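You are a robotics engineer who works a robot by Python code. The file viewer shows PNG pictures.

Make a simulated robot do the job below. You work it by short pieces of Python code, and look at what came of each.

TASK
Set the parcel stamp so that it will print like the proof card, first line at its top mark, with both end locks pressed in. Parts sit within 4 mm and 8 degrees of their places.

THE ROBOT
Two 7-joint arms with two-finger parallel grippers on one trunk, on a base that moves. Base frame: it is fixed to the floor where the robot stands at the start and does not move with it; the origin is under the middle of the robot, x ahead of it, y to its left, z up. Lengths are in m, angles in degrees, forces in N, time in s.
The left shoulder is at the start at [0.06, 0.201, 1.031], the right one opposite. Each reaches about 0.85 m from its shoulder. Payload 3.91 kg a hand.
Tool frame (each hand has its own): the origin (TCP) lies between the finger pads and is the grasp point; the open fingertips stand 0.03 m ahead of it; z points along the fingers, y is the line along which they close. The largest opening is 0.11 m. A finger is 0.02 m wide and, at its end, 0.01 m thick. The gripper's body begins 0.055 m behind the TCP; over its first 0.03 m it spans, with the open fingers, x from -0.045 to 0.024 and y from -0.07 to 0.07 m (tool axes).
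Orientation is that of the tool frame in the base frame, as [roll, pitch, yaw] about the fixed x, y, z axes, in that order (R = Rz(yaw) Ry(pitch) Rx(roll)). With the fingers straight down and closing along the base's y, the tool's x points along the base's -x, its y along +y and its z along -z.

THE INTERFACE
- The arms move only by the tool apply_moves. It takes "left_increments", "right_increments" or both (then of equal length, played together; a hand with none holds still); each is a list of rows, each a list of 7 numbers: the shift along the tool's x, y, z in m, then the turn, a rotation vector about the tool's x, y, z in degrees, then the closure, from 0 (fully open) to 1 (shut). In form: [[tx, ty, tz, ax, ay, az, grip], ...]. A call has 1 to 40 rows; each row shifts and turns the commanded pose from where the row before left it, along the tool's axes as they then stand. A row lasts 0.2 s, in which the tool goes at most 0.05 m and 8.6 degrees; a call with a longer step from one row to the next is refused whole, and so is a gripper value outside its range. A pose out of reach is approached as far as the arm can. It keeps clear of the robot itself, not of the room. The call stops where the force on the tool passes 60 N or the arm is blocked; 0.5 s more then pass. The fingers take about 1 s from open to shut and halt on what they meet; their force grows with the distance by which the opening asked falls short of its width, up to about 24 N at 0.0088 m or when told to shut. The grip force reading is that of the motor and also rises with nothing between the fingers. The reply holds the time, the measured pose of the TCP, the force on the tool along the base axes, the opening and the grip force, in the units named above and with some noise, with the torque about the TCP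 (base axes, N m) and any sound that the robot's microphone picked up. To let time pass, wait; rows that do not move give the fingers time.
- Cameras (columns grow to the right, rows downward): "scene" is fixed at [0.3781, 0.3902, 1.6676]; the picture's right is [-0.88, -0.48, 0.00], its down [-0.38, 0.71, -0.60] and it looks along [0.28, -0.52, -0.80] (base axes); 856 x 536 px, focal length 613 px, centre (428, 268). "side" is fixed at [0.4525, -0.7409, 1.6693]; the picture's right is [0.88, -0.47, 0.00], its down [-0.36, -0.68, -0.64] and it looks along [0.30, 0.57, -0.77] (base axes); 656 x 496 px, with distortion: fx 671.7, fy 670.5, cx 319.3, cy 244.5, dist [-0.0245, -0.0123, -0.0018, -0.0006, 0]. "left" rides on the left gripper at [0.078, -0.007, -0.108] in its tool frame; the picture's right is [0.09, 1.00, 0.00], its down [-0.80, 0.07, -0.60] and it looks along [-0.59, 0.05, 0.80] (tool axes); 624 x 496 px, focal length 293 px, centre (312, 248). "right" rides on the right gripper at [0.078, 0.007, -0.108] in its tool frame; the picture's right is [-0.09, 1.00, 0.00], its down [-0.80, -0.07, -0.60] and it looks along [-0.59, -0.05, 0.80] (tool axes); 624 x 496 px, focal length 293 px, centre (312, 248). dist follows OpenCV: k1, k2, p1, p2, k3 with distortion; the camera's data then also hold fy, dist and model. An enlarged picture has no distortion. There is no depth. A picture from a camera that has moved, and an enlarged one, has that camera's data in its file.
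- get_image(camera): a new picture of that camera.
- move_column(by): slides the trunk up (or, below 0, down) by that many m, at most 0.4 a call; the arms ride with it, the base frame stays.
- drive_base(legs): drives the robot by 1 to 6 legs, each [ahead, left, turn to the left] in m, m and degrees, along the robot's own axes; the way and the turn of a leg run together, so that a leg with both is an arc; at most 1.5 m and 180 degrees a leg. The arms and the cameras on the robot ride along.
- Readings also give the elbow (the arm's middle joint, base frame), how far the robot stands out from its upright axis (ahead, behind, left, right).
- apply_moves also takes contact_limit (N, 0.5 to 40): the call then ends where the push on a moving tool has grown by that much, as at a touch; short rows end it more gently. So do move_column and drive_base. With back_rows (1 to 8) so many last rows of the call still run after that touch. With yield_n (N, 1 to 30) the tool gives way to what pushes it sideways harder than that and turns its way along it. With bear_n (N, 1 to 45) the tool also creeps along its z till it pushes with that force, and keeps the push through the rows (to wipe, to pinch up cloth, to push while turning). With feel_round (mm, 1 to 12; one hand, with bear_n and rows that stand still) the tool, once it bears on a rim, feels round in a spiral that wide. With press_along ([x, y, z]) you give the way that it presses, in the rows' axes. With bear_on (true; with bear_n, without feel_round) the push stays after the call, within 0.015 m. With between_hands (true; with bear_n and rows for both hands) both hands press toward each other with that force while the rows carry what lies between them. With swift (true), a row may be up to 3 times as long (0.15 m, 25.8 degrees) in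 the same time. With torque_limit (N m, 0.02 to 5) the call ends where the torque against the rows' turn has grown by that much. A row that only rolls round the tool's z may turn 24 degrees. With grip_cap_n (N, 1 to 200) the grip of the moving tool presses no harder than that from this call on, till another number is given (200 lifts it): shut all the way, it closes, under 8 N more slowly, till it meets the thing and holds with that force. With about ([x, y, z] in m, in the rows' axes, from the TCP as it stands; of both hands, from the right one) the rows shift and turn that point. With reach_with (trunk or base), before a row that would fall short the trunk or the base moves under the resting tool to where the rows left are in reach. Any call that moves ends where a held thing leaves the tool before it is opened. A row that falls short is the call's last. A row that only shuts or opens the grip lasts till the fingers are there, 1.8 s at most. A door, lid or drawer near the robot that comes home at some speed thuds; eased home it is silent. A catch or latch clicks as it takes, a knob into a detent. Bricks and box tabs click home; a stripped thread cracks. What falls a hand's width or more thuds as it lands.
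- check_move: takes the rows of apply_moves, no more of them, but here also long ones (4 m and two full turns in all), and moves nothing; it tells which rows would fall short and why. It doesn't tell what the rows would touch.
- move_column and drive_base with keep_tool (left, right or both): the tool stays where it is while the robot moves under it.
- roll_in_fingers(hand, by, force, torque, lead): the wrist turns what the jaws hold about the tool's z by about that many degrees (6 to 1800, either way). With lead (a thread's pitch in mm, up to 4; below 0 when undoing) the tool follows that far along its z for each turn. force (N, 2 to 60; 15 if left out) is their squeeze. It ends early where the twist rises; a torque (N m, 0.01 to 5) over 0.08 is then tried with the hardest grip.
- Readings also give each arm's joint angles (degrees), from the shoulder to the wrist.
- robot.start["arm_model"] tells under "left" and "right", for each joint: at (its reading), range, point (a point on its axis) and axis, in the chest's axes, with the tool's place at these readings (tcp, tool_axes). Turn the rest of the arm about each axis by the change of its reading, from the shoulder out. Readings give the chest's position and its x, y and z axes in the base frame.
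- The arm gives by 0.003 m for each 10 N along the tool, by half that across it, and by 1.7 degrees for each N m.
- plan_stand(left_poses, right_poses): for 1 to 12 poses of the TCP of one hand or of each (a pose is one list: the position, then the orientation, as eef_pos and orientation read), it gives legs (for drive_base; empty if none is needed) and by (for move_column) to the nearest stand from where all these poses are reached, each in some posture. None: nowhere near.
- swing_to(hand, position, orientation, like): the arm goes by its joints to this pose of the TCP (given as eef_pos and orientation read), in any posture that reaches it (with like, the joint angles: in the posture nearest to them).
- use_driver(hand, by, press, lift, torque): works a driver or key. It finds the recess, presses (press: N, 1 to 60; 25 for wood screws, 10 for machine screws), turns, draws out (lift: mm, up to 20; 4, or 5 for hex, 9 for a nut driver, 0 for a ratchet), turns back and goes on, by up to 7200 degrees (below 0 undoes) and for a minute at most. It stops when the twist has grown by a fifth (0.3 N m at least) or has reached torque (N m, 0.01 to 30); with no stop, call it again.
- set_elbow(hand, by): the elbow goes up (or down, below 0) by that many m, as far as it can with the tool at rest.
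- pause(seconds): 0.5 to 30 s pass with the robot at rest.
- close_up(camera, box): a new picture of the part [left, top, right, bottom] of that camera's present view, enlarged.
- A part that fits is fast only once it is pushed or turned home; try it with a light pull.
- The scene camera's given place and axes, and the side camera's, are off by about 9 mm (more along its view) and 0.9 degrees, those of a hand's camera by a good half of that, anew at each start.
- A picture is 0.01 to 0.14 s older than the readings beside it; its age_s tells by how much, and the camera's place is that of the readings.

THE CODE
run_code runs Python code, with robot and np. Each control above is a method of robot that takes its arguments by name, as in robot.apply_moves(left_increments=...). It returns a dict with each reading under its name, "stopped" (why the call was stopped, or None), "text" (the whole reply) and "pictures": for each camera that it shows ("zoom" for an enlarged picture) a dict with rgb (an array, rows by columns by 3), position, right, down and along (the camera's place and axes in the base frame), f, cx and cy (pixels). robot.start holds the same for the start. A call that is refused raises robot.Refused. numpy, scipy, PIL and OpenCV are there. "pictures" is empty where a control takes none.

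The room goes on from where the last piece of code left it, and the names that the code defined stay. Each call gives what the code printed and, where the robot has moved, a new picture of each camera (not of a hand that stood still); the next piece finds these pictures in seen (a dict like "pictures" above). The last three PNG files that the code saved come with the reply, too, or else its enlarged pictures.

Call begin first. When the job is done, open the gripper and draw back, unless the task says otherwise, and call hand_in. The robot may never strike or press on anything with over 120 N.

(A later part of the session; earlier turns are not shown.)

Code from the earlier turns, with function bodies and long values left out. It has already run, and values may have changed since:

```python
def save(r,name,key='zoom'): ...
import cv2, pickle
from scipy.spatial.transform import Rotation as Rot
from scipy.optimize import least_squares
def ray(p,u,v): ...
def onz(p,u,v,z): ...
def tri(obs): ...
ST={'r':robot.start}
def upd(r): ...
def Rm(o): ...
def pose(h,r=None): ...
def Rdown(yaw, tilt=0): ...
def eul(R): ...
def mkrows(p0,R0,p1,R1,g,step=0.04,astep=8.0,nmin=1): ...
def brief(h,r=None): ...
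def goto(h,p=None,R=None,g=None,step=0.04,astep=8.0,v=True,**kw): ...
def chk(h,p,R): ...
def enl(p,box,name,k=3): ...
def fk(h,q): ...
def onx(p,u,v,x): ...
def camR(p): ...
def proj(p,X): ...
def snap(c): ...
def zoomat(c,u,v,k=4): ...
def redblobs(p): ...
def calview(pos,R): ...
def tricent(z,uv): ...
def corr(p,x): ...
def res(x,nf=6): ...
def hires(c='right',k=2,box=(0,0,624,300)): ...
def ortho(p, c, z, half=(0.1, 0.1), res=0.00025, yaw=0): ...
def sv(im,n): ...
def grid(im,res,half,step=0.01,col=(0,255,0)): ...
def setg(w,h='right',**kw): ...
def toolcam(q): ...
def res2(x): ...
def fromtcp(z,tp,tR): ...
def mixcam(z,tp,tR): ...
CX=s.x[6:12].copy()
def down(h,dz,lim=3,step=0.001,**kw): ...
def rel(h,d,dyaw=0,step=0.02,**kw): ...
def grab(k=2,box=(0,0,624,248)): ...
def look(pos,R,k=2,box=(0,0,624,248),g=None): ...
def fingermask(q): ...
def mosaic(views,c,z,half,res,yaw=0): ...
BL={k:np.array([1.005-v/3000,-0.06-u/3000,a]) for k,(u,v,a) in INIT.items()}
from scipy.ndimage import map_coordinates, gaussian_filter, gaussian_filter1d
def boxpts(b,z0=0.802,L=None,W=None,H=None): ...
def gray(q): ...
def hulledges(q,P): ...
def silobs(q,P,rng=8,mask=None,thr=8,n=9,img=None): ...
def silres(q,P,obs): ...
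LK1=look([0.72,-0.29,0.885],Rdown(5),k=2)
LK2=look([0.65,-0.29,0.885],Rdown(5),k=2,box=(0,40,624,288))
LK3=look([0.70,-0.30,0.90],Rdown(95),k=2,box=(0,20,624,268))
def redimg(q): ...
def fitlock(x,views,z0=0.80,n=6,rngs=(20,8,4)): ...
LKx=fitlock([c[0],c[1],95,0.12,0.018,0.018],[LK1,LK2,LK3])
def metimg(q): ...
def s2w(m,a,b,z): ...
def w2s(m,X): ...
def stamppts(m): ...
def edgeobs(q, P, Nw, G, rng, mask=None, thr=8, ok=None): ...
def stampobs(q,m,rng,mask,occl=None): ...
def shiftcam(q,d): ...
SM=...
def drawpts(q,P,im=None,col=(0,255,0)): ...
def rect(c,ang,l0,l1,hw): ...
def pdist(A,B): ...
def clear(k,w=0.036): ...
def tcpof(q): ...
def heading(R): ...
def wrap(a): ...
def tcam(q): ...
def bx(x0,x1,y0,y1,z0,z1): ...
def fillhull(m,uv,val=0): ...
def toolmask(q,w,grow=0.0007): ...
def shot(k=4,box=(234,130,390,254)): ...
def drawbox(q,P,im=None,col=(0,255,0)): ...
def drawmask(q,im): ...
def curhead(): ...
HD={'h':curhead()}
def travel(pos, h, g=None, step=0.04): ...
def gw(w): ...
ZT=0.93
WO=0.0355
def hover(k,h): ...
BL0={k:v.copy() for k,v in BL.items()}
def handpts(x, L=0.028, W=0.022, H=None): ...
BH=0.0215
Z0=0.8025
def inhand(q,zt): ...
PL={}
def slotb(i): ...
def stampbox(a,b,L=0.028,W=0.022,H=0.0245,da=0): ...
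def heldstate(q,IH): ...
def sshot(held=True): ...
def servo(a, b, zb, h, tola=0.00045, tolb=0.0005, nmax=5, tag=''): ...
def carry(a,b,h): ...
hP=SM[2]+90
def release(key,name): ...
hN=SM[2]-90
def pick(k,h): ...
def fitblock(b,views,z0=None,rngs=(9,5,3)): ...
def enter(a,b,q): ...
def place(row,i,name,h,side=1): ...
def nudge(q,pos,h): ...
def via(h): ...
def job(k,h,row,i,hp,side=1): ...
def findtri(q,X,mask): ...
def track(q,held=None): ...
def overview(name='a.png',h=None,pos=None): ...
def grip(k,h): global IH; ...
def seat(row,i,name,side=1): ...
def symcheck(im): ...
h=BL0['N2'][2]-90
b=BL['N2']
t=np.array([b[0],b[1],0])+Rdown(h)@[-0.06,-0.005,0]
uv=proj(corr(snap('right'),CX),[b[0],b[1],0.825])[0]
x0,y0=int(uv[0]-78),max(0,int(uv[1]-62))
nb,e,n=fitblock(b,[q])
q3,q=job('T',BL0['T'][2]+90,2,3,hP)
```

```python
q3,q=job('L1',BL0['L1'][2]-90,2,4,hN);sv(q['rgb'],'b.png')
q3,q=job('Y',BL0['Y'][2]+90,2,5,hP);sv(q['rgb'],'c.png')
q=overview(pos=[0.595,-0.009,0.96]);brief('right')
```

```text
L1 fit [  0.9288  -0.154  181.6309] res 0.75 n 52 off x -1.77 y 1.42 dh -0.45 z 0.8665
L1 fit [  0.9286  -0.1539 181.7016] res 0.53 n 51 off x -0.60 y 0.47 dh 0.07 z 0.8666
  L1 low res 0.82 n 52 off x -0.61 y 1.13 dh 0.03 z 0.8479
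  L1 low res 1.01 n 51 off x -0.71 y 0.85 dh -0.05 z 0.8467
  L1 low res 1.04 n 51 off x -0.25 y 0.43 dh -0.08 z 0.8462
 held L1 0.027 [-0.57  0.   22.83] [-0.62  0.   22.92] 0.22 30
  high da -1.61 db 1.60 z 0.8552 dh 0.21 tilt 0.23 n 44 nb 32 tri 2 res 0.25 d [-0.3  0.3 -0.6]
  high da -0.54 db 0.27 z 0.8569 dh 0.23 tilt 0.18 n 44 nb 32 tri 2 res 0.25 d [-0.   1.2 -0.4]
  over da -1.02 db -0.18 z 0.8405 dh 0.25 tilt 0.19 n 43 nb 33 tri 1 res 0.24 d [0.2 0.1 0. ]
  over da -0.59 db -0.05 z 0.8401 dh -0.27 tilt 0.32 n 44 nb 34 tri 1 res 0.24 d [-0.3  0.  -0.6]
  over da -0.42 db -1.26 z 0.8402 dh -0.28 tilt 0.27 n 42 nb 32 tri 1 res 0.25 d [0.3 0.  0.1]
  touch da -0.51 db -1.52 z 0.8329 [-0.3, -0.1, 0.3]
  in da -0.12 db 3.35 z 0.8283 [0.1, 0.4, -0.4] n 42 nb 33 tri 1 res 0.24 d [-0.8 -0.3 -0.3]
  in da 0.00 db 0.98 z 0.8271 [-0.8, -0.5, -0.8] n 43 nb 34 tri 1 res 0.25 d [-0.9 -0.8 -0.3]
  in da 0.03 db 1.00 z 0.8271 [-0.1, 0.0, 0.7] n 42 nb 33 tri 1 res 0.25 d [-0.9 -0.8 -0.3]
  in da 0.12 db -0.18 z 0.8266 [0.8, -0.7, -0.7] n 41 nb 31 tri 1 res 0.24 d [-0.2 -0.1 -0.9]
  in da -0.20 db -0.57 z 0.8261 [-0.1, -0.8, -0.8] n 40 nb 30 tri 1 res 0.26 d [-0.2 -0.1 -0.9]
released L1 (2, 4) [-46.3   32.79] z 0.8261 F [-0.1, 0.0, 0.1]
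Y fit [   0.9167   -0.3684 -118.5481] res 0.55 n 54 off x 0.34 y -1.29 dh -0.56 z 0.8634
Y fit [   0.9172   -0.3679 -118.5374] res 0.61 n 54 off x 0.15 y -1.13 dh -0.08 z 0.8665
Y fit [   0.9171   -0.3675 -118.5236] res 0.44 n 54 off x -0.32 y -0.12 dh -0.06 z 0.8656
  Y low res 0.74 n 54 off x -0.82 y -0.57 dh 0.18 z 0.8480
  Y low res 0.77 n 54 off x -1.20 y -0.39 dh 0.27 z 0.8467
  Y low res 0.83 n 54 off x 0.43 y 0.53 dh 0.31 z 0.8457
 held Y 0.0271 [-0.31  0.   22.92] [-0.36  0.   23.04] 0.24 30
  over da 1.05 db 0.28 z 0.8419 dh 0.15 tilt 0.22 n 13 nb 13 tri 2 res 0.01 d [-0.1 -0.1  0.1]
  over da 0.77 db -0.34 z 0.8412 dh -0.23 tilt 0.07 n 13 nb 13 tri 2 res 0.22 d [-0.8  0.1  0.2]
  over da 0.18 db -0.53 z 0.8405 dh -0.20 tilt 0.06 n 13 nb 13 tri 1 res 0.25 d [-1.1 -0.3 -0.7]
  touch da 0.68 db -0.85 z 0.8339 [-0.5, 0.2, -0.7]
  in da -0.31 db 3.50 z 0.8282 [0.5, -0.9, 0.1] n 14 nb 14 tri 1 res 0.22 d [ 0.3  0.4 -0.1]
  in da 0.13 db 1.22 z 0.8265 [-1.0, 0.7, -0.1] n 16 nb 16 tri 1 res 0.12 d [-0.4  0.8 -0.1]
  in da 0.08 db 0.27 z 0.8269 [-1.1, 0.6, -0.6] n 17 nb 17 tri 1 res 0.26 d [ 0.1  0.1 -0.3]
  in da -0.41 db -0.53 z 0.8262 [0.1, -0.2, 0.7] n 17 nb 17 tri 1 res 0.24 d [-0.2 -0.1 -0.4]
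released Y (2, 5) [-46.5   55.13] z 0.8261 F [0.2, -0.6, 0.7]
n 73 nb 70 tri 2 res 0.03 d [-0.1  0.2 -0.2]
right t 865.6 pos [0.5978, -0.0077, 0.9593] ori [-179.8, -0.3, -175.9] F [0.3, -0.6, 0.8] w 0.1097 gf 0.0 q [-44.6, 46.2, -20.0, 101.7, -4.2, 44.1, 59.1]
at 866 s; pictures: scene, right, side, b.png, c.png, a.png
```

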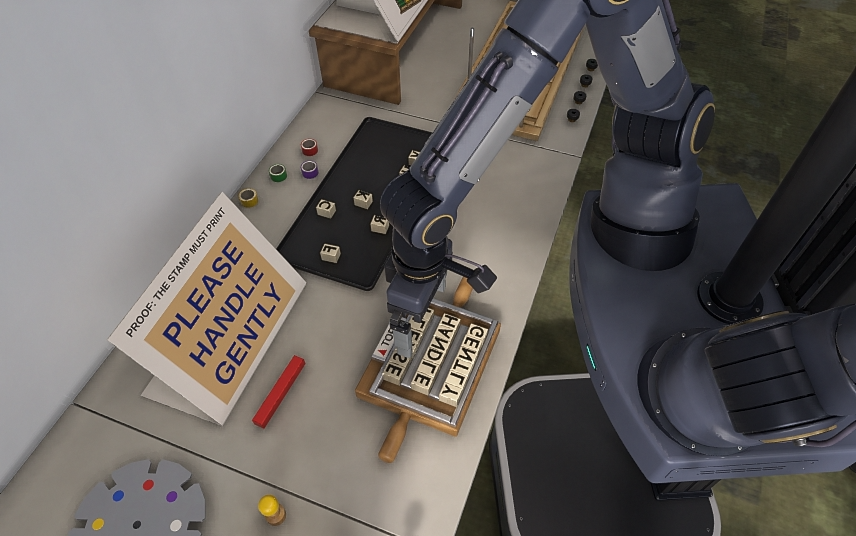

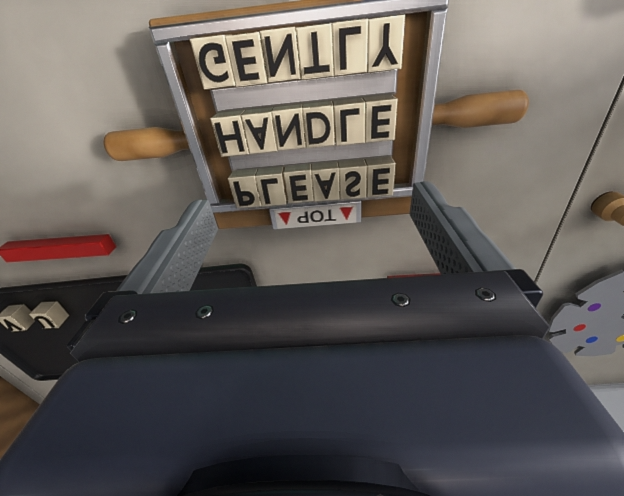

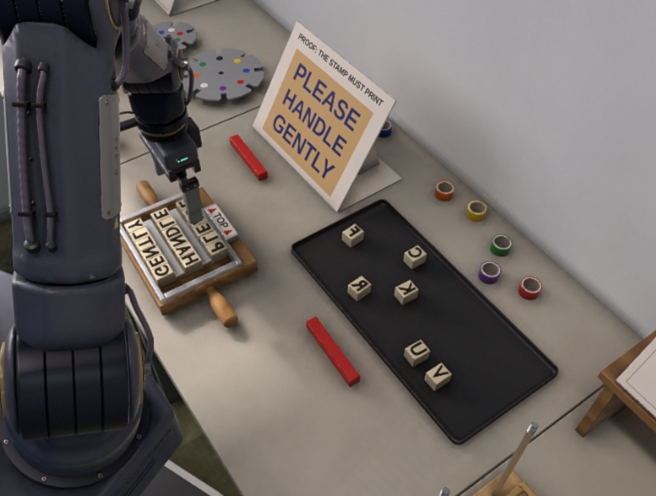

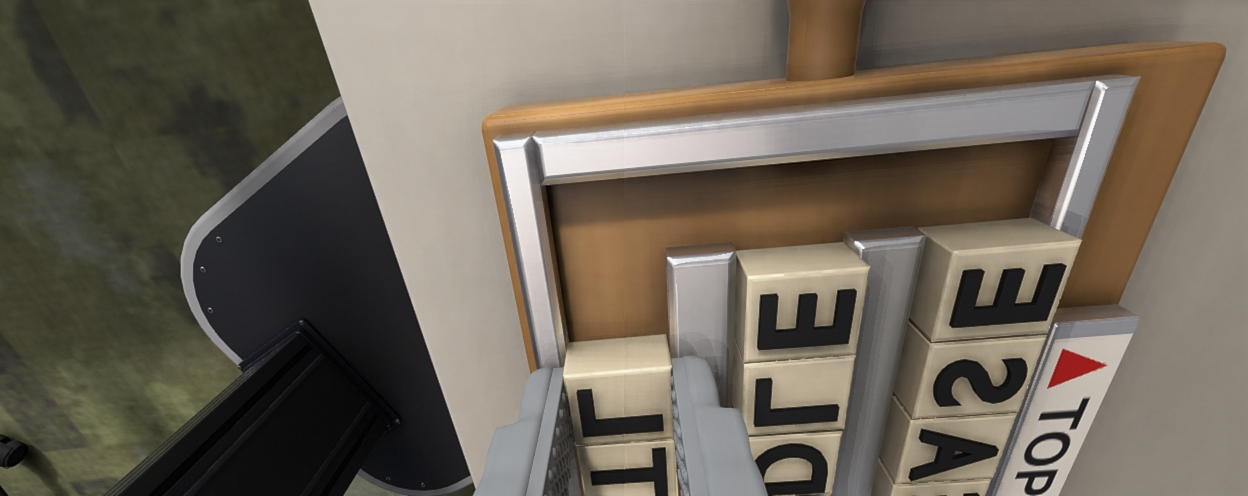

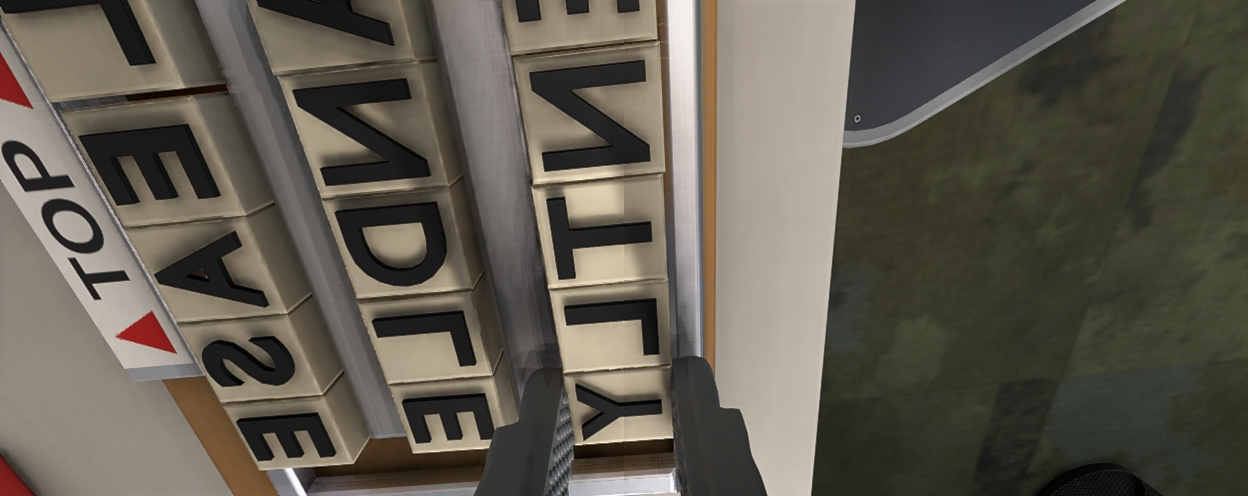

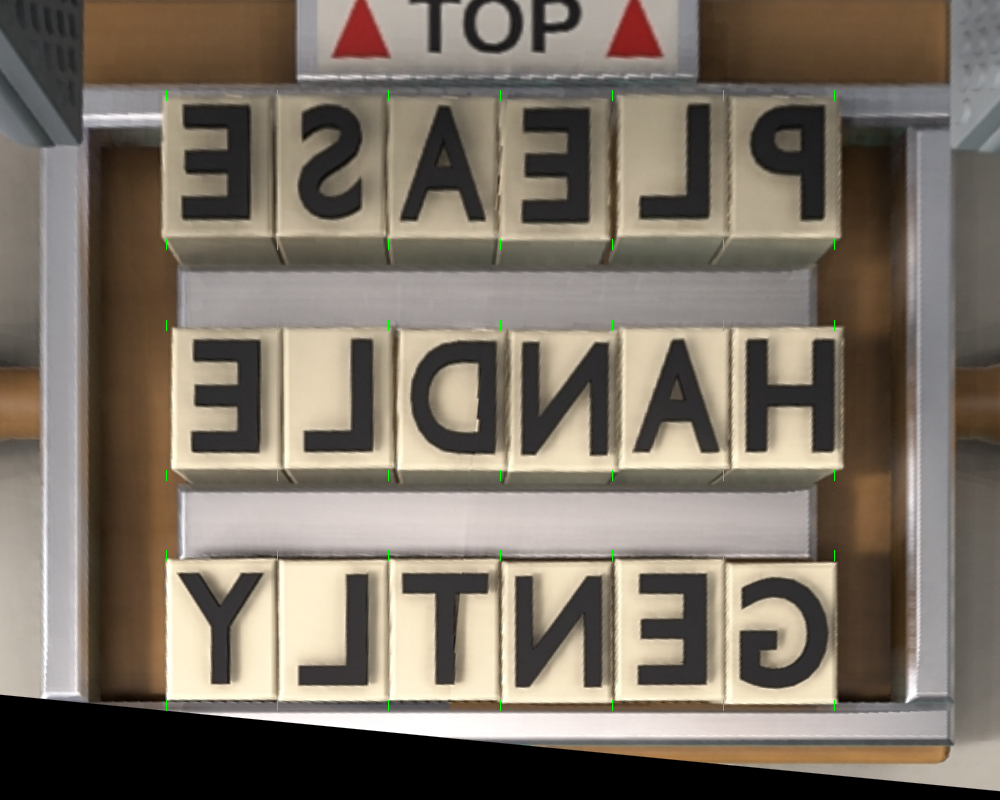

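```python
def tcps(q):
    p,R=tcpof(q);return np.r_[w2s(SM,p),p[2]],R
def servot(a,b,z,h,tol=0.0006,nmax=6):
    for it in range(nmax):
        q=sshot(False);t,R=tcps(q);e=t-[a,b,z]
        print('   tcp err',(e*1000).round(2),'dh %.2f'%wrap(h-heading(R)),q['info'])
        if np.abs(e[:2]).max()<tol and abs(e[2])<0.0012 and abs(wrap(h-heading(R)))<0.7 or it==nmax-1: return q
        nudge(q,s2w(SM,a,b,z),h)
def shift(key,a,b,db,h):
    p=pose('right')[0]
    if p[2]<ZT-0.01: travel([p[0],p[1],ZT],HD['h'])
    travel(s2w(SM,a,b,ZT),h,g=gw(0.0335));travel(s2w(SM,a,b,0.887),h)
    q=servot(a,b,0.886,h,0.0009)
    r=down('right',tcps(q)[0][2]-0.871,lim=3,step=0.002)
    if r['stopped']: brief('right');raise RuntimeError('touch')
    q=servot(a,b,0.871,h,0.0007,4)
    setg(0.0);q=sshot(False);t0=tcps(q)[0];print('  gripped',q['w'],t0*1000,ST['r']['right_force'])
    rel('right',[0,0,0.0007])
    for it in range(6):
        q=sshot(False);t=tcps(q)[0];e=t0[1]+db-t[1];print('  moved',((t-t0)*1000).round(2),ST['r']['right_force'])
        if e*np.sign(db)<0.0003: break
        rel('right',s2w(SM,(a-t[0])*0.5,e*0.7,(t0[2]+0.0005-t[2])*0.6)-s2w(SM,0,0,0),step=0.001)
    setg(0.034);upd(robot.pause(seconds=0.5));rel('right',[0,0,0.016],step=0.004);rel('right',[0,0,0.02])
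    PL[key]=(PL[key][0],a,b+t[1]-t0[1])
shift((0,0),0.0463,-0.057,0.0013,hP)
shift((1,0),0.0003,-0.0574,0.0017,hP)
q=overview(pos=[0.595,-0.009,0.96]);brief('right')
```

```text
tcp err [ 2.17 -0.29  1.03] dh -0.09 n 37 nb 34 tri 0 res 0.32 d [-0.1 -0.5 -0.2]
   tcp err [0.22 0.97 0.1 ] dh -0.01 n 37 nb 34 tri 0 res 0.22 d [ 0.1 -1.1 -0.3]
   tcp err [-0.38 -0.11  0.09] dh -0.02 n 38 nb 35 tri 0 res 0.24 d [-0.1 -0.2 -0.1]
   tcp err [-0.28  0.52 -1.57] dh -0.00 n 38 nb 35 tri 0 res 0.24 d [ 0.2  0.5 -0.2]
   tcp err [-0.46  0.13 -0.23] dh -0.07 n 38 nb 35 tri 0 res 0.24 d [ 0.4  0.1 -0.2]
  gripped 0.0271 [ 45.8349 -57.0904 870.1854] [-0.8, -0.3, -0.5]
  moved [ 0.55 -0.65  2.4 ] [0.3, 0.5, 0.0]
  moved [0.53 1.29 0.48] [-0.5, -0.6, -1.4]
   tcp err [-0.09 -0.76  1.79] dh -0.20 n 39 nb 37 tri 1 res 0.25 d [-0.5 -0.8 -0.7]
   tcp err [-0.04  0.13  0.76] dh -0.21 n 39 nb 37 tri 1 res 0.25 d [-0.1  0.1 -0.6]
   tcp err [ 0.13  1.23 -0.83] dh -0.23 n 39 nb 37 tri 0 res 0.25 d [ 0.2 -0.5 -0.2]
   tcp err [ 0.39  0.14 -0.45] dh -0.25 n 40 nb 38 tri 0 res 0.04 d [ 0.  -0.2 -0.1]
  gripped 0.0269 [  0.3163 -57.401  870.3285] [-0.3, 0.7, -0.7]
  moved [ 0.36 -0.28  1.02] [-2.1, -0.3, 0.6]
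  moved [0.08 2.48 1.18] [-0.6, -1.5, -0.2]
n 72 nb 68 tri 2 res 0.22 d [-0.2  0.1  0.4]
right t 900.6 pos [0.5947, -0.0071, 0.9605] ori [-179.8, 0.0, -175.7] F [0.3, 0.0, 0.7] w 0.1101 gf 0.0 q [-45.6, 46.1, -20.3, 101.8, -4.2, 44.4, 59.7]
at 901 s; pictures: scene, right, side, a.png
```

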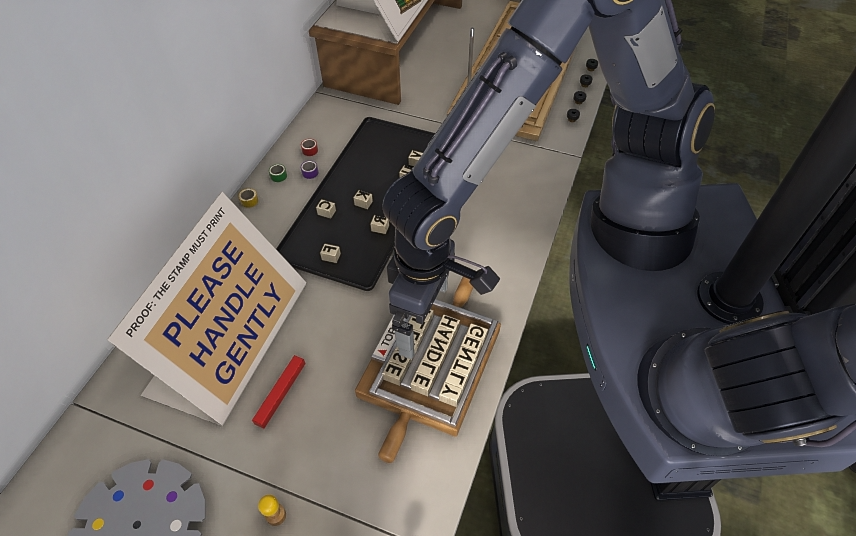

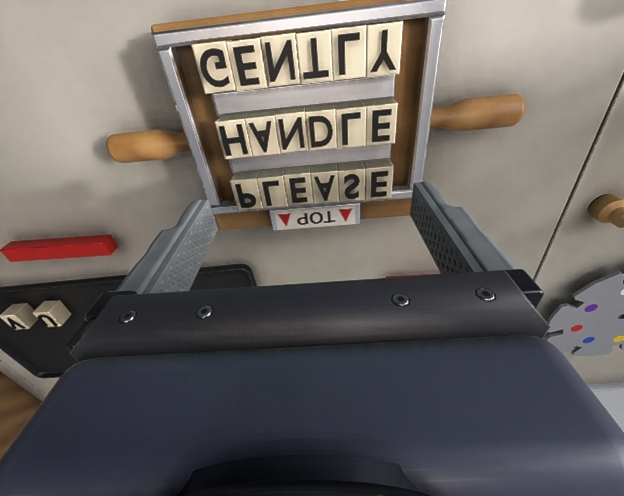

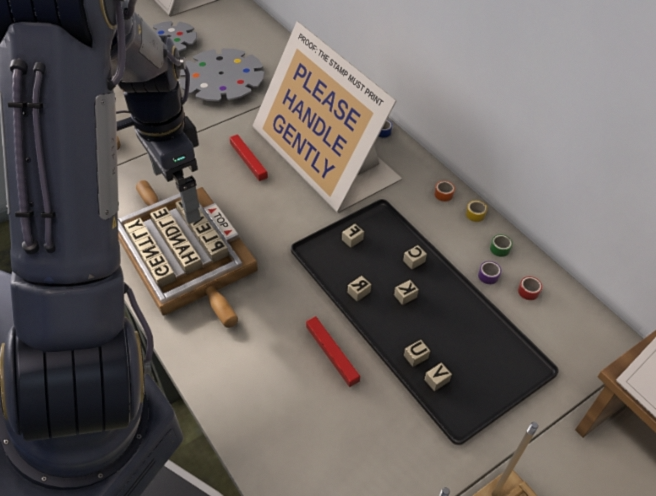

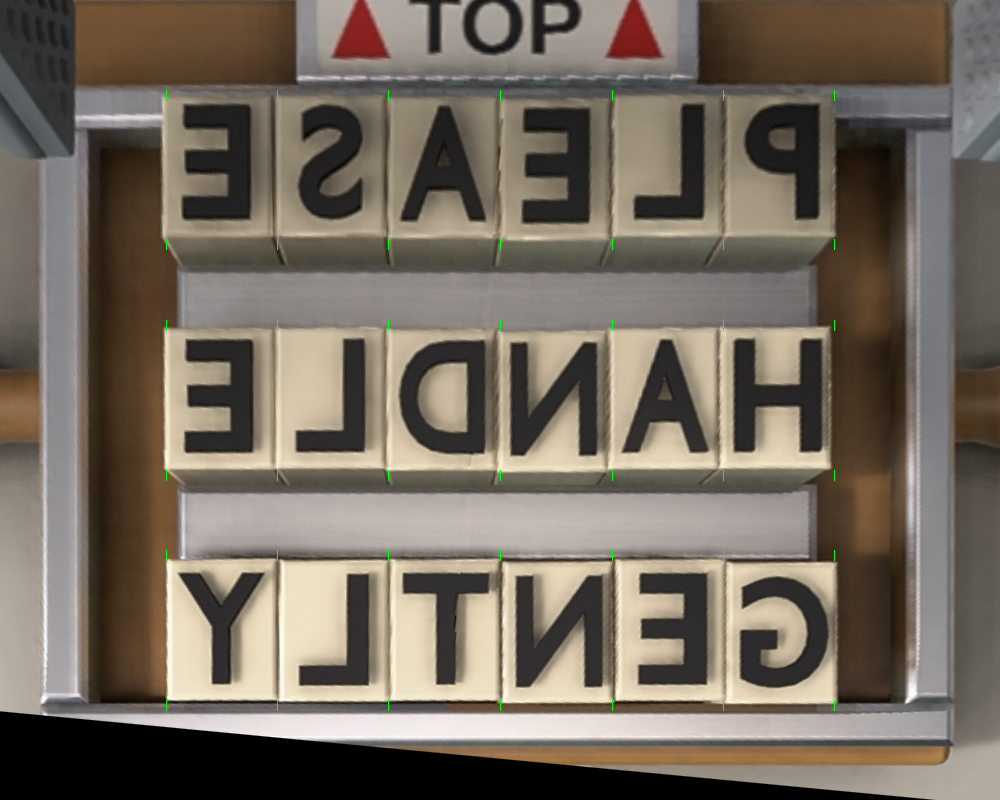

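```python
LD=np.array([0.12,0.0173,0.0183])
def fitlock3(x,q,z0=0.80,rngs=(10,5,3)):
    x=np.array(x[:3],float);x0=x.copy()
    for rg in rngs:
        O=silobs(q,boxpts(x,z0,*LD),rg*q['f']/585,q['fm'],img=redimg(q),n=21)
        s=least_squares(lambda y:np.r_[silres(q,boxpts(y,z0,*LD),O),(y-x0)/[0.005,0.005,5]],x,loss='soft_l1',f_scale=1.0,x_scale=[1e-3,1e-3,1]);x=s.x
    return x,np.median(np.abs(s.fun)),len(s.fun)-3
def lockservo(x,h,z,tol,ztol,nmax=6):
    for it in range(nmax):
        q=shot(2,(156,20,468,268));x,e,n=fitlock3(x,q);p,R=tcpof(q);hh=h+wrap(2*(x[2]-h))/2
        d=Rdown(hh).T@np.r_[x[:2]-p[:2],0]*1000;dh=wrap(hh-heading(R))
        print(' lock',x,'res %.2f n %d off x %.2f y %.2f dh %.2f z %.4f'%(e,n,d[0],d[1],dh,p[2]))
        if n<25 or e>1.5: raise RuntimeError('bad fit')
        if abs(d[0])<2*tol and abs(d[1])<tol and abs(dh)<0.7 and abs(p[2]-z)<ztol or it==nmax-1: return q,x
        nudge(q,[x[0],x[1],z],hh)
def lockpts(x):
    # tool axes: centre of the top face x,y,z; pitch about y, yaw about z, roll about x
    P=np.array([[sx*LD[0]/2,sy*LD[1]/2,z] for z in (0,LD[2]) for sx,sy in ((1,1),(1,-1),(-1,-1),(-1,1))])
    return P@Rot.from_euler('yzx',x[3:6],degrees=True).as_matrix().T+x[:3]
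def lockinhand(q,x0,sig=(0.003,0.0005,0.0007,1,0.5,0.5)):
    t=tcam(q);x=np.array(x0,float)
    for rg in (8,4,2):
        O=silobs(t,lockpts(x),rg*q['f']/585,q['fm'],img=redimg(q),n=25)
        s=least_squares(lambda y:np.r_[np.array(silres(t,lockpts(y),O))*0.7,(y-x0)/sig],x,loss='soft_l1',x_scale=[1e-3]*3+[1]*3);x=s.x
    return x,np.median(np.abs(s.fun[:-6]))/0.7,len(O)
def picklock(x,h):
    travel([x[0],x[1],ZT],h,g=gw(0.027));travel([x[0],x[1],0.862],h)
    q,x=lockservo(x,h,0.860,1.2,0.002)
    r=down('right',tcpof(q)[0][2]-0.8428,lim=4,step=0.003)
    if r['stopped']: brief('right');raise RuntimeError('touch')
    q,x=lockservo(x,h,0.8428,0.8,0.0006)
    setg(0.0);q2=shot(2,(156,20,468,268));zt=tcpof(q2)[0][2]-0.8183;print('w',q2['w'],'zt',zt)
    a=lockinhand(q2,[0,0,zt,0,0,0]);print(a)
    rel('right',[0,0,0.012],step=0.003);q3=shot(2,(156,20,468,268));b=lockinhand(q3,a[0]);print(b)
    return q2,q3,b[0]
via(50)
q2,q3,LH=picklock(LKx[0][:3],93.8)
sv(np.hstack([q2['rgb'],drawmask(q3,drawbox(tcam(q3),lockpts(LH)))]),'a.png');brief('right')
```

```text
lock [ 0.7099 -0.2929 93.8179] res 0.42 n 93 off x -3.41 y 1.05 dh 0.21 z 0.8612
 lock [ 0.7106 -0.2925 94.8501] res 0.60 n 84 off x -0.20 y 0.74 dh 0.69 z 0.8615
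 lock [ 0.7091 -0.2925 93.7851] res 0.37 n 92 off x -0.24 y 0.70 dh -0.34 z 0.8429
w 0.017 zt 0.024443458614903824
(array([-0.0002,  0.    ,  0.0231,  0.5443,  0.2972,  0.0586]), np.float64(0.2239080297948708), 53)
(array([-0.0002,  0.    ,  0.0224,  1.1087,  0.2876,  0.1065]), np.float64(0.1767064066580863), 53)
right t 911.8 pos [0.7092, -0.2934, 0.8551] ori [-179.7, -0.1, -85.9] F [0.2, -0.5, -0.9] w 0.017 gf 24.1 q [11.0, 36.5, -11.5, 120.5, -37.7, 20.1, -47.9]
at 912 s; pictures: scene, right, side, a.png
```

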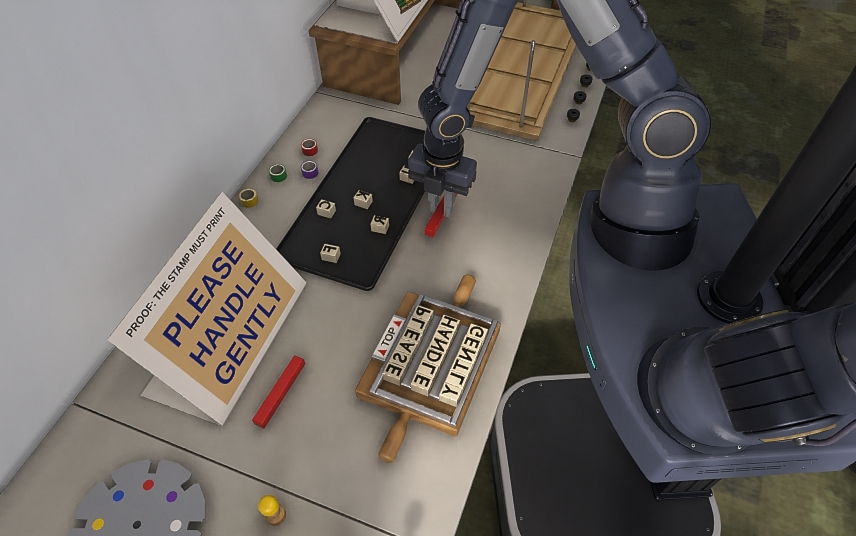

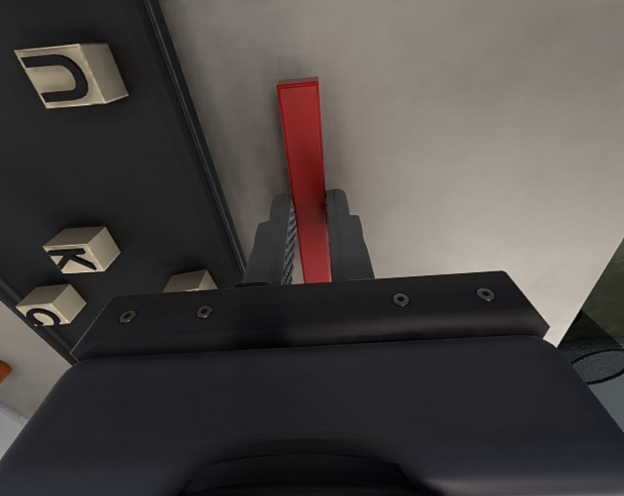

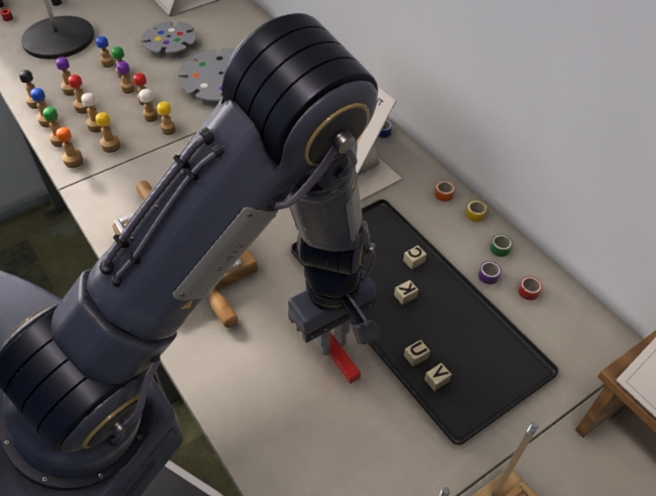

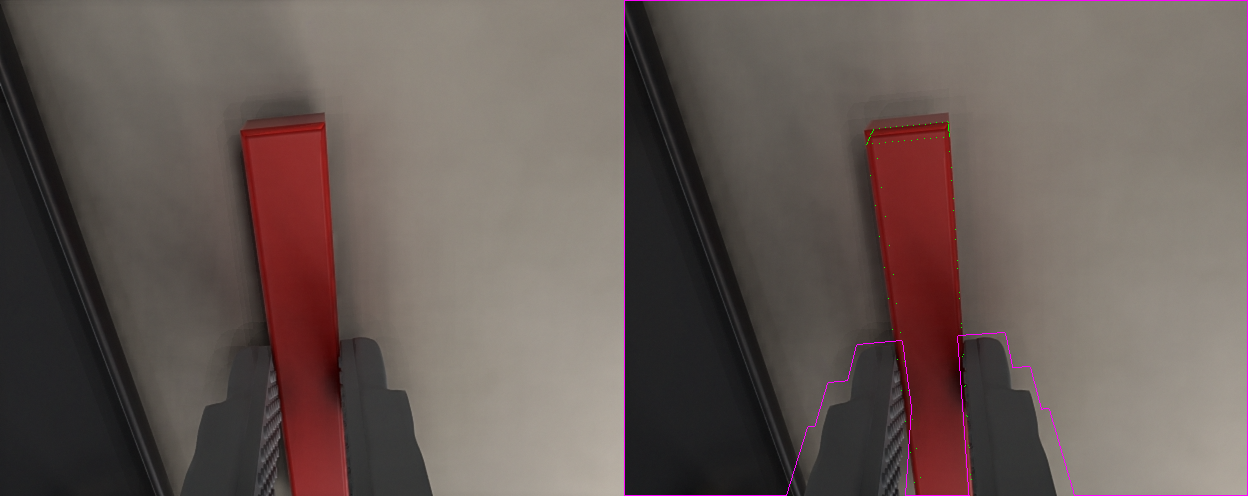

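```python
def redimg(q):
    if 'red2' not in q:
        im=gaussian_filter(q['rgb'].astype(float),(0.6,0.6,0)); q['red2']=np.clip((im[...,0]-im[...,1])/(im[...,0]+im[...,1]+1),0.05,0.3)*500
    return q['red2']
LKy=fitlock(LKx[0],[LK1,LK2,LK3],rngs=(8,4,3));print(LKy)
LD=np.array([0.12,0.018,0.018])
qa=shot(4,(234,40,390,164));qb=shot(4,(234,165,390,289))
x,e,n=lockinhand(q3,[0.002,0,0.0245,0,0,0],sig=(0.003,0.0005,0.0005,0.4,0.5,0.3));print(x,e,n);LH=x
sv(np.hstack([drawbox(tcam(qa),lockpts(LH)),drawbox(tcam(qb),lockpts(LH))]),'a.png')
```

```text
(array([ 0.7101, -0.2941, 93.8096,  0.1204,  0.0177,  0.0186]), np.float64(0.5035178217023761), 270)
[ 0.0017 -0.      0.0237  0.0826  0.1738 -0.0299] 0.03437089966429871 104
at 913 s; pictures: scene, side, a.png
```

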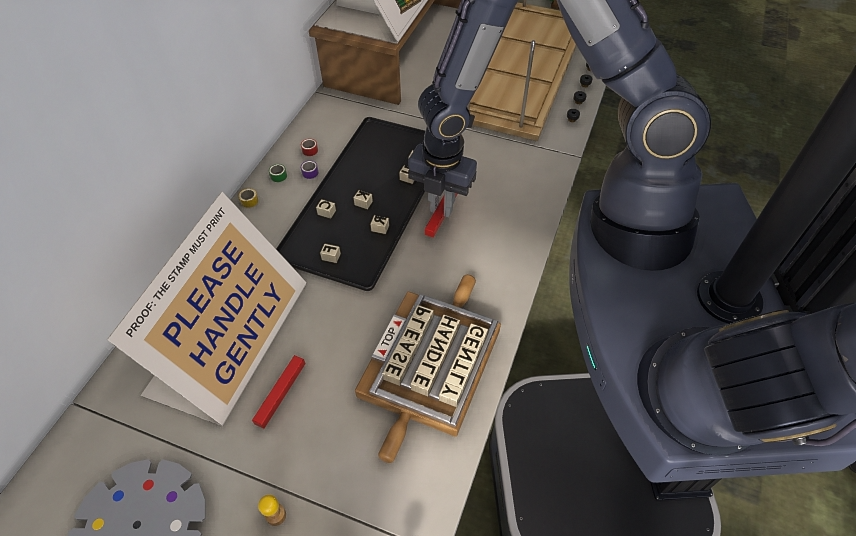

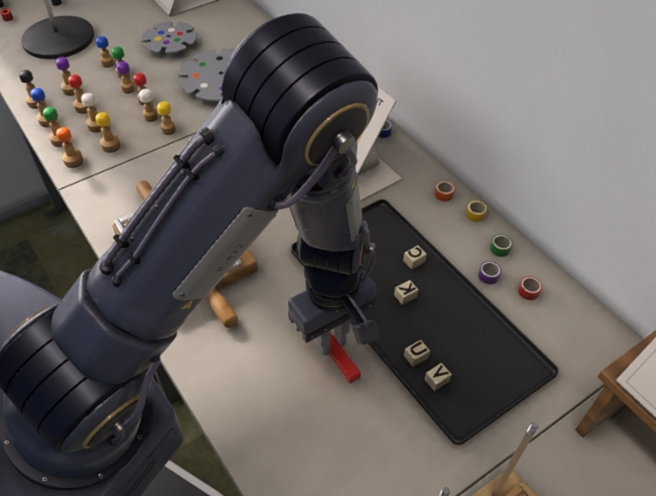

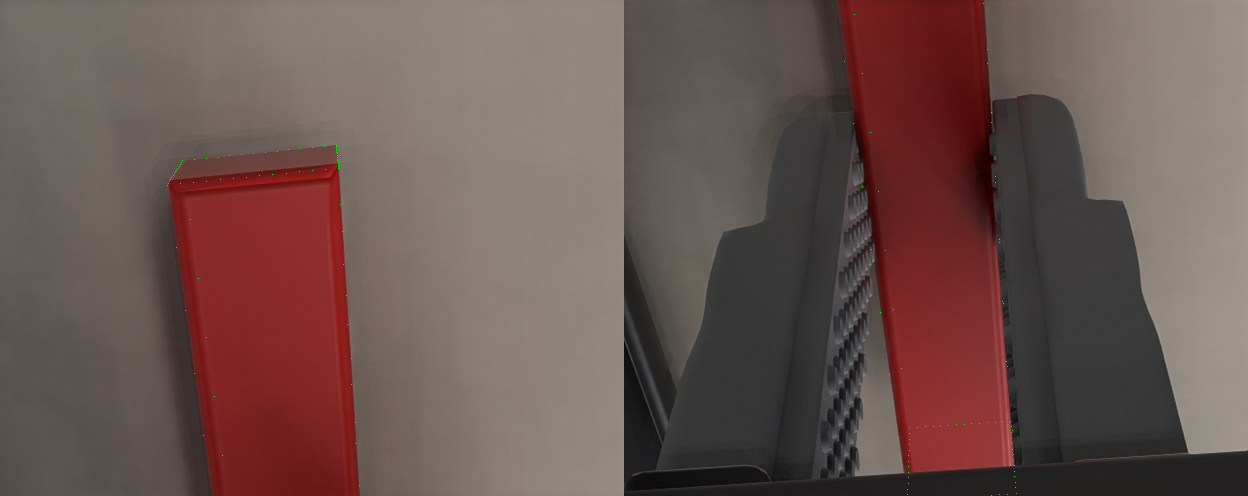

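```python
def lshot():
    q=shot(2,(0,10,624,258));P=lockpts(LH);c=P.mean(0);return track(q,c+(P-c)*[1.02,1.1,1.05])
def lockstate(q):
    p,R=tcpof(q);P=p+lockpts(LH)@R.T;B=P[4:];c=B.mean(0);e=(B[0]+B[1]-B[2]-B[3])/2
    return np.r_[w2s(SM,c),c[2]],wrap(2*(np.degrees(np.arctan2(e[1],e[0]))-SM[2]))/2,np.degrees(np.arcsin(e[2]/0.12))
def lockover(b,z,h,tol=0.0005,nmax=7,ztol=0.001):
    for it in range(nmax):
        q=lshot();c,dy,pt=lockstate(q);e=c-[0,b,z]
        print('  lock err',(e*1000).round(2),'yaw %.2f pitch %.2f'%(dy,pt),ST['r']['right_force'],q['info'])
        if np.abs(e[:2]).max()<tol and abs(e[2])<ztol and abs(dy)<0.3 or it==nmax-1: return q
        p,R=tcpof(q);nudge(q,p+s2w(SM,0,b,z)-s2w(SM,*c),heading(R)-dy)
BLK=0.0768
rel('right',[0,0,0.07]);h=SM[2]
t=s2w(SM,0.0017,-BLK,ZT);travel([0.68,-0.2,ZT],50);travel(t,h);t[2]=0.856+0.0417;travel(t,h)
q=lockover(-BLK,0.854,h,0.0008)
qq=shot(2,(156,20,468,268));print(lockinhand(qq,LH))
sv(drawmask(q,drawpts(q,stamppts(SM)[0][q['I']])),'a.png');brief('right')
```

```text
lock err [-2.05 -0.32  0.7 ] yaw -0.10 pitch 0.18 [0.0, -0.6, -0.7] n 31 nb 30 tri 0 res 0.01 d [-0.3  0.   0. ]
  lock err [-0.24 -0.07  1.07] yaw -0.09 pitch 0.22 [0.4, -0.3, -0.4] n 34 nb 30 tri 0 res 0.06 d [ 0.6 -0.6 -0.2]
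  lock err [0.55 0.42 0.13] yaw -0.12 pitch 0.20 [-0.1, 0.0, 0.6] n 33 nb 30 tri 0 res 0.03 d [-0.4 -0.2 -0.1]
(array([ 0.002 ,  0.0003,  0.0235,  0.9565,  0.1777, -0.0988]), np.float64(0.2687506577166185), 104)
right t 920.9 pos [0.5849, -0.0869, 0.8952] ori [179.9, -0.1, -175.4] F [-0.4, 0.7, -0.8] w 0.017 gf 24.0 q [-40.3, 46.5, -21.4, 118.4, -6.4, 25.7, 56.3]
at 921 s; pictures: scene, right, side, a.png
```

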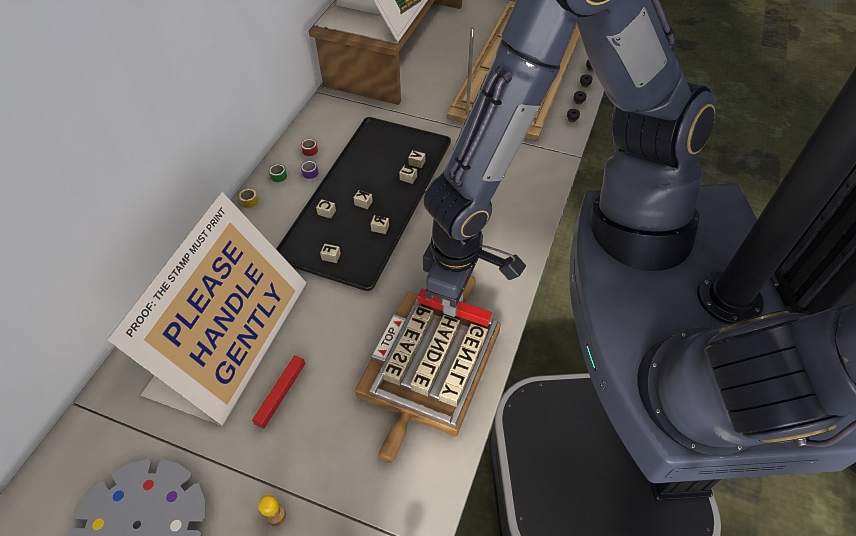

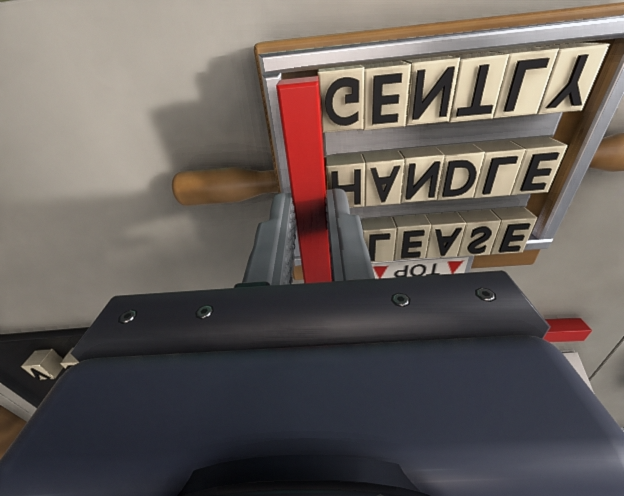

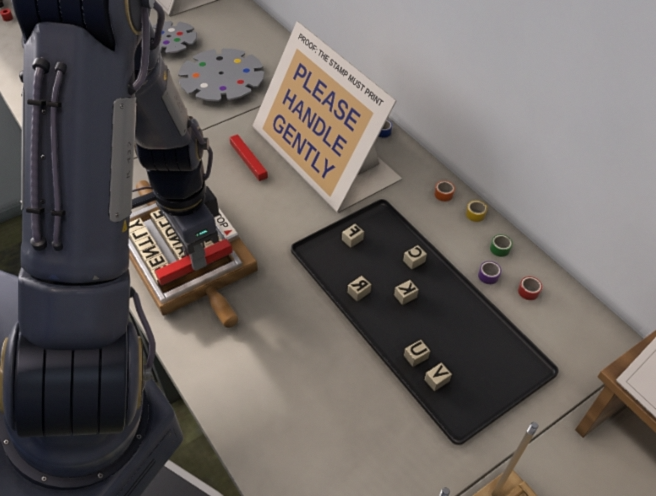

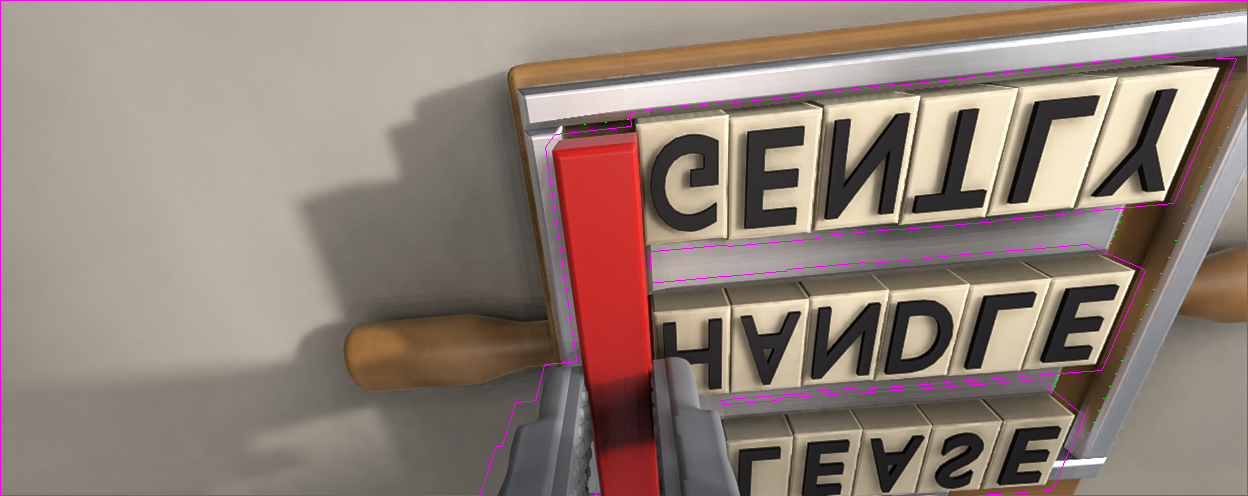

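```python
q=lockover(-BLK-0.0005,0.8525,h,0.0006)
c,_,_=lockstate(q)
r=down('right',c[2]-0.842,lim=2.5);brief('right')
q=lockover(-BLK,0.8415,h,0.0004)
qa=shot(4,(234,30,390,154));qb=shot(4,(234,165,390,289))
sv(np.hstack([qa['rgb'],qb['rgb']]),'a.png')
z=robot.close_up(camera='side',box=[140,225,260,315])['pictures']['zoom'];sv(z['rgb'],'b.png')
z=robot.close_up(camera='scene',box=[385,265,525,355])['pictures']['zoom'];sv(z['rgb'],'c.png')
```

```text
lock err [0.53 0.92 1.66] yaw -0.11 pitch 0.20 [0.1, 0.3, 0.0] n 34 nb 30 tri 0 res 0.12 d [-0.4 -0.2 -0.1]
  lock err [ 0.13 -0.54  0.62] yaw 0.21 pitch -0.08 [-1.3, 0.1, -1.7] n 32 nb 29 tri 0 res 0.03 d [ 0.2 -0.6 -0.2]
right t 925.2 pos [0.5838, -0.0903, 0.885] ori [180.0, 0.2, -175.2] F [0.3, 0.1, -0.4] w 0.017 gf 24.0 q [-39.7, 48.3, -21.4, 118.9, -6.5, 23.1, 56.1] 
  lock err [-0.   -0.97  1.01] yaw 0.22 pitch -0.05 [0.5, 0.1, -0.9] n 25 nb 25 tri 0 res 0.01 d [ 0. -0. -0.]
  lock err [-0.22 -1.13  1.44] yaw 0.22 pitch -0.11 [1.6, -0.2, 0.0] n 25 nb 25 tri 0 res 0.01 d [-0.   0.1  0. ]
  lock err [-0.51 -0.2  -0.04] yaw 0.24 pitch -0.11 [0.1, 0.4, -1.1] n 24 nb 24 tri 0 res 0.03 d [ 0.  -0.6 -0.3]
  lock err [ 0.13  0.16 -0.5 ] yaw -0.25 pitch -0.00 [0.1, -0.6, -0.4] n 23 nb 23 tri 0 res 0.00 d [ 0.  -0.5 -0.2]
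at 930 s; pictures: scene, right, side, a.png, b.png, c.png
```

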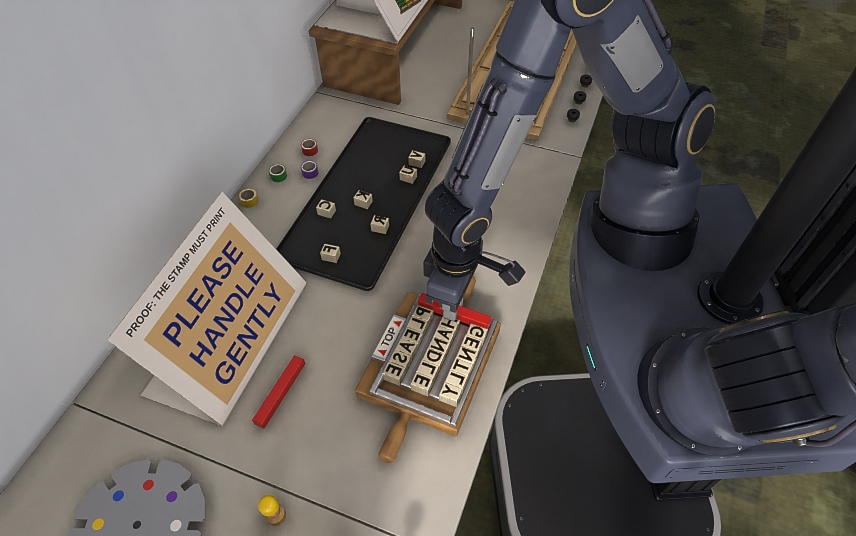

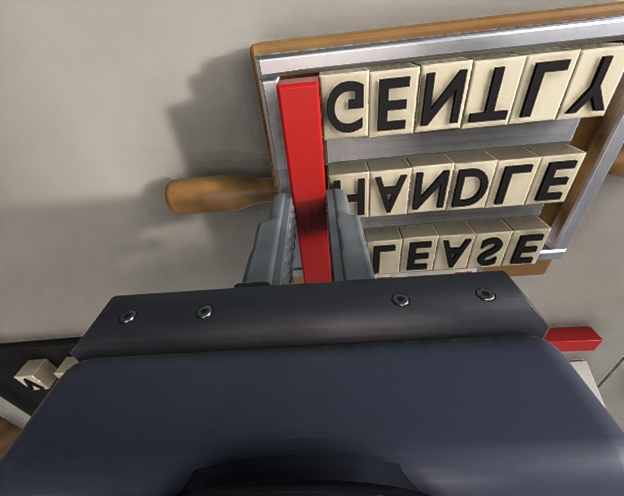

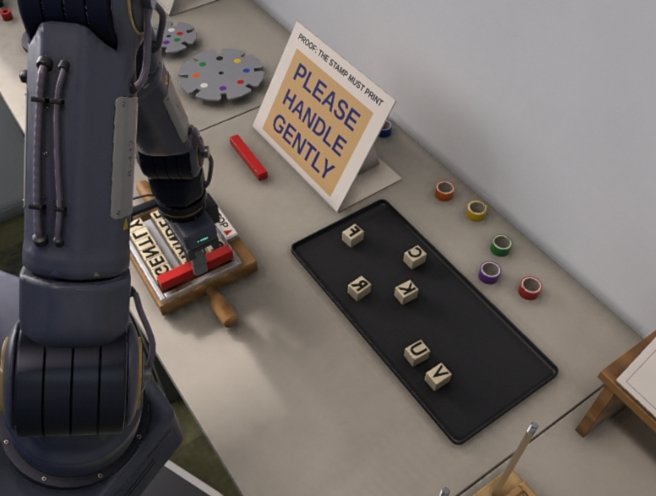

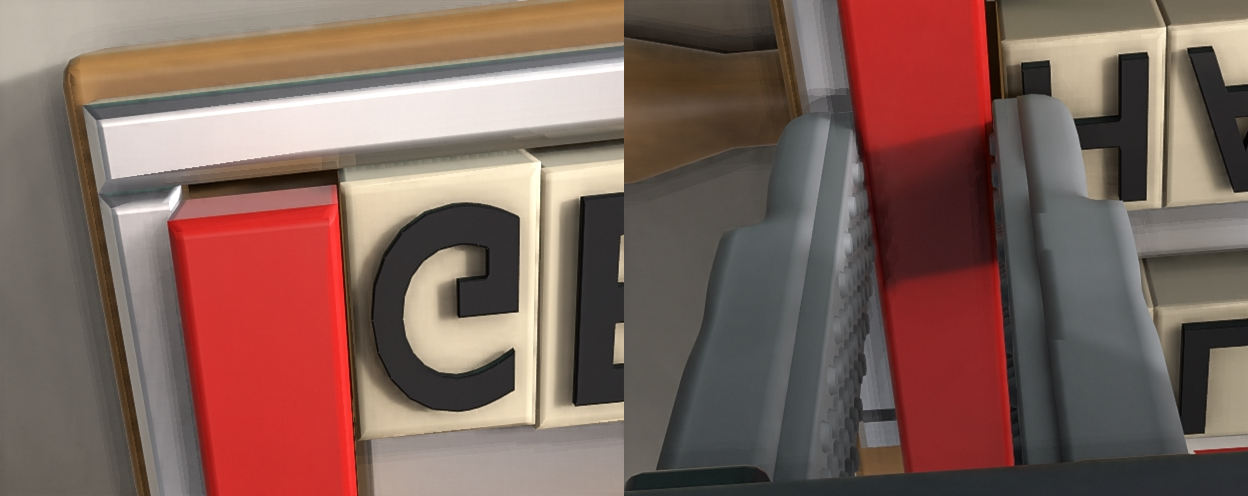

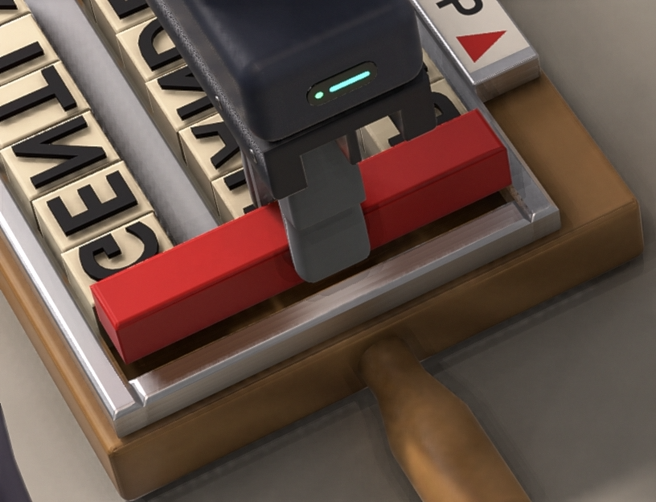

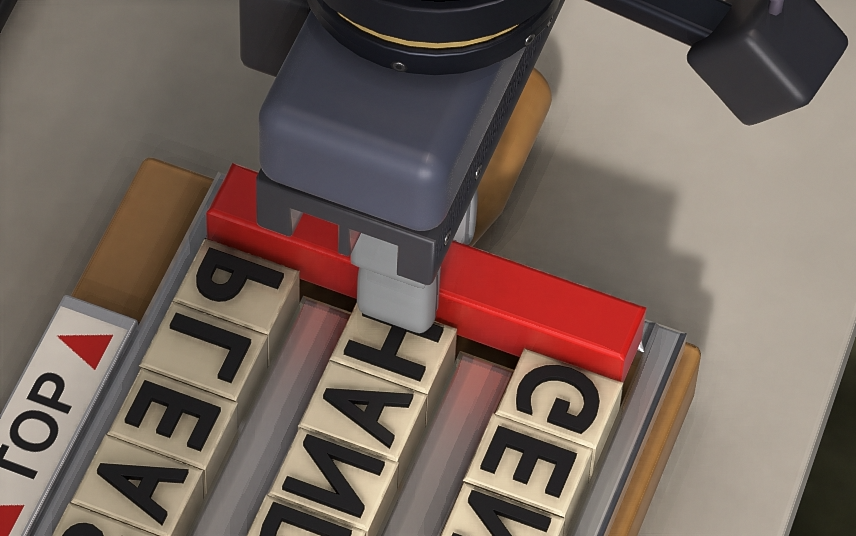

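```python
zl=lockstate(lshot())[0][2];print(zl)
for n,uv,z in [('wall',(190,185),0.8353),('wall',(336,168),0.8353),('lockbot',(184,199),zl),('lockbot',(336,183),zl),('locktop',(169,221),zl+0.017),('locktop',(339,203),zl+0.017),('G',(343,185),0.847),('G',(358,438),0.847),('endwall',(183,186),0.8353)]:
    print(n,w2s(SM,onz(qa,*uv,z))*1000)
im=cv2.resize(qa['rgb'][130:260,140:380],None,fx=4,fy=4,interpolation=cv2.INTER_CUBIC);sv(im,'a.png')
qq=shot(2,(156,20,468,268));print(lockinhand(qq,LH));print(lockinhand(qa,LH))
```

```text
0.8409892402452382
wall [-60.7733 -84.3074]
wall [-60.9266 -66.6475]
lockbot [-60.0274 -84.6523]
lockbot [-60.0223 -66.8115]
locktop [-60.0999 -84.7329]
locktop [-60.1195 -66.765 ]
G [-60.4411 -66.0905]
G [-32.6656 -66.2982]
endwall [-60.7468 -85.1639]
(array([ 0.002 ,  0.0002,  0.0232,  1.2066,  0.3579, -0.1292]), np.float64(0.237378855621003), 100)
(array([ 0.0021, -0.0002,  0.026 ,  6.3137,  0.9995, -0.3548]), np.float64(0.9153872149030708), 66)
at 931 s; pictures: scene, side, a.png
```

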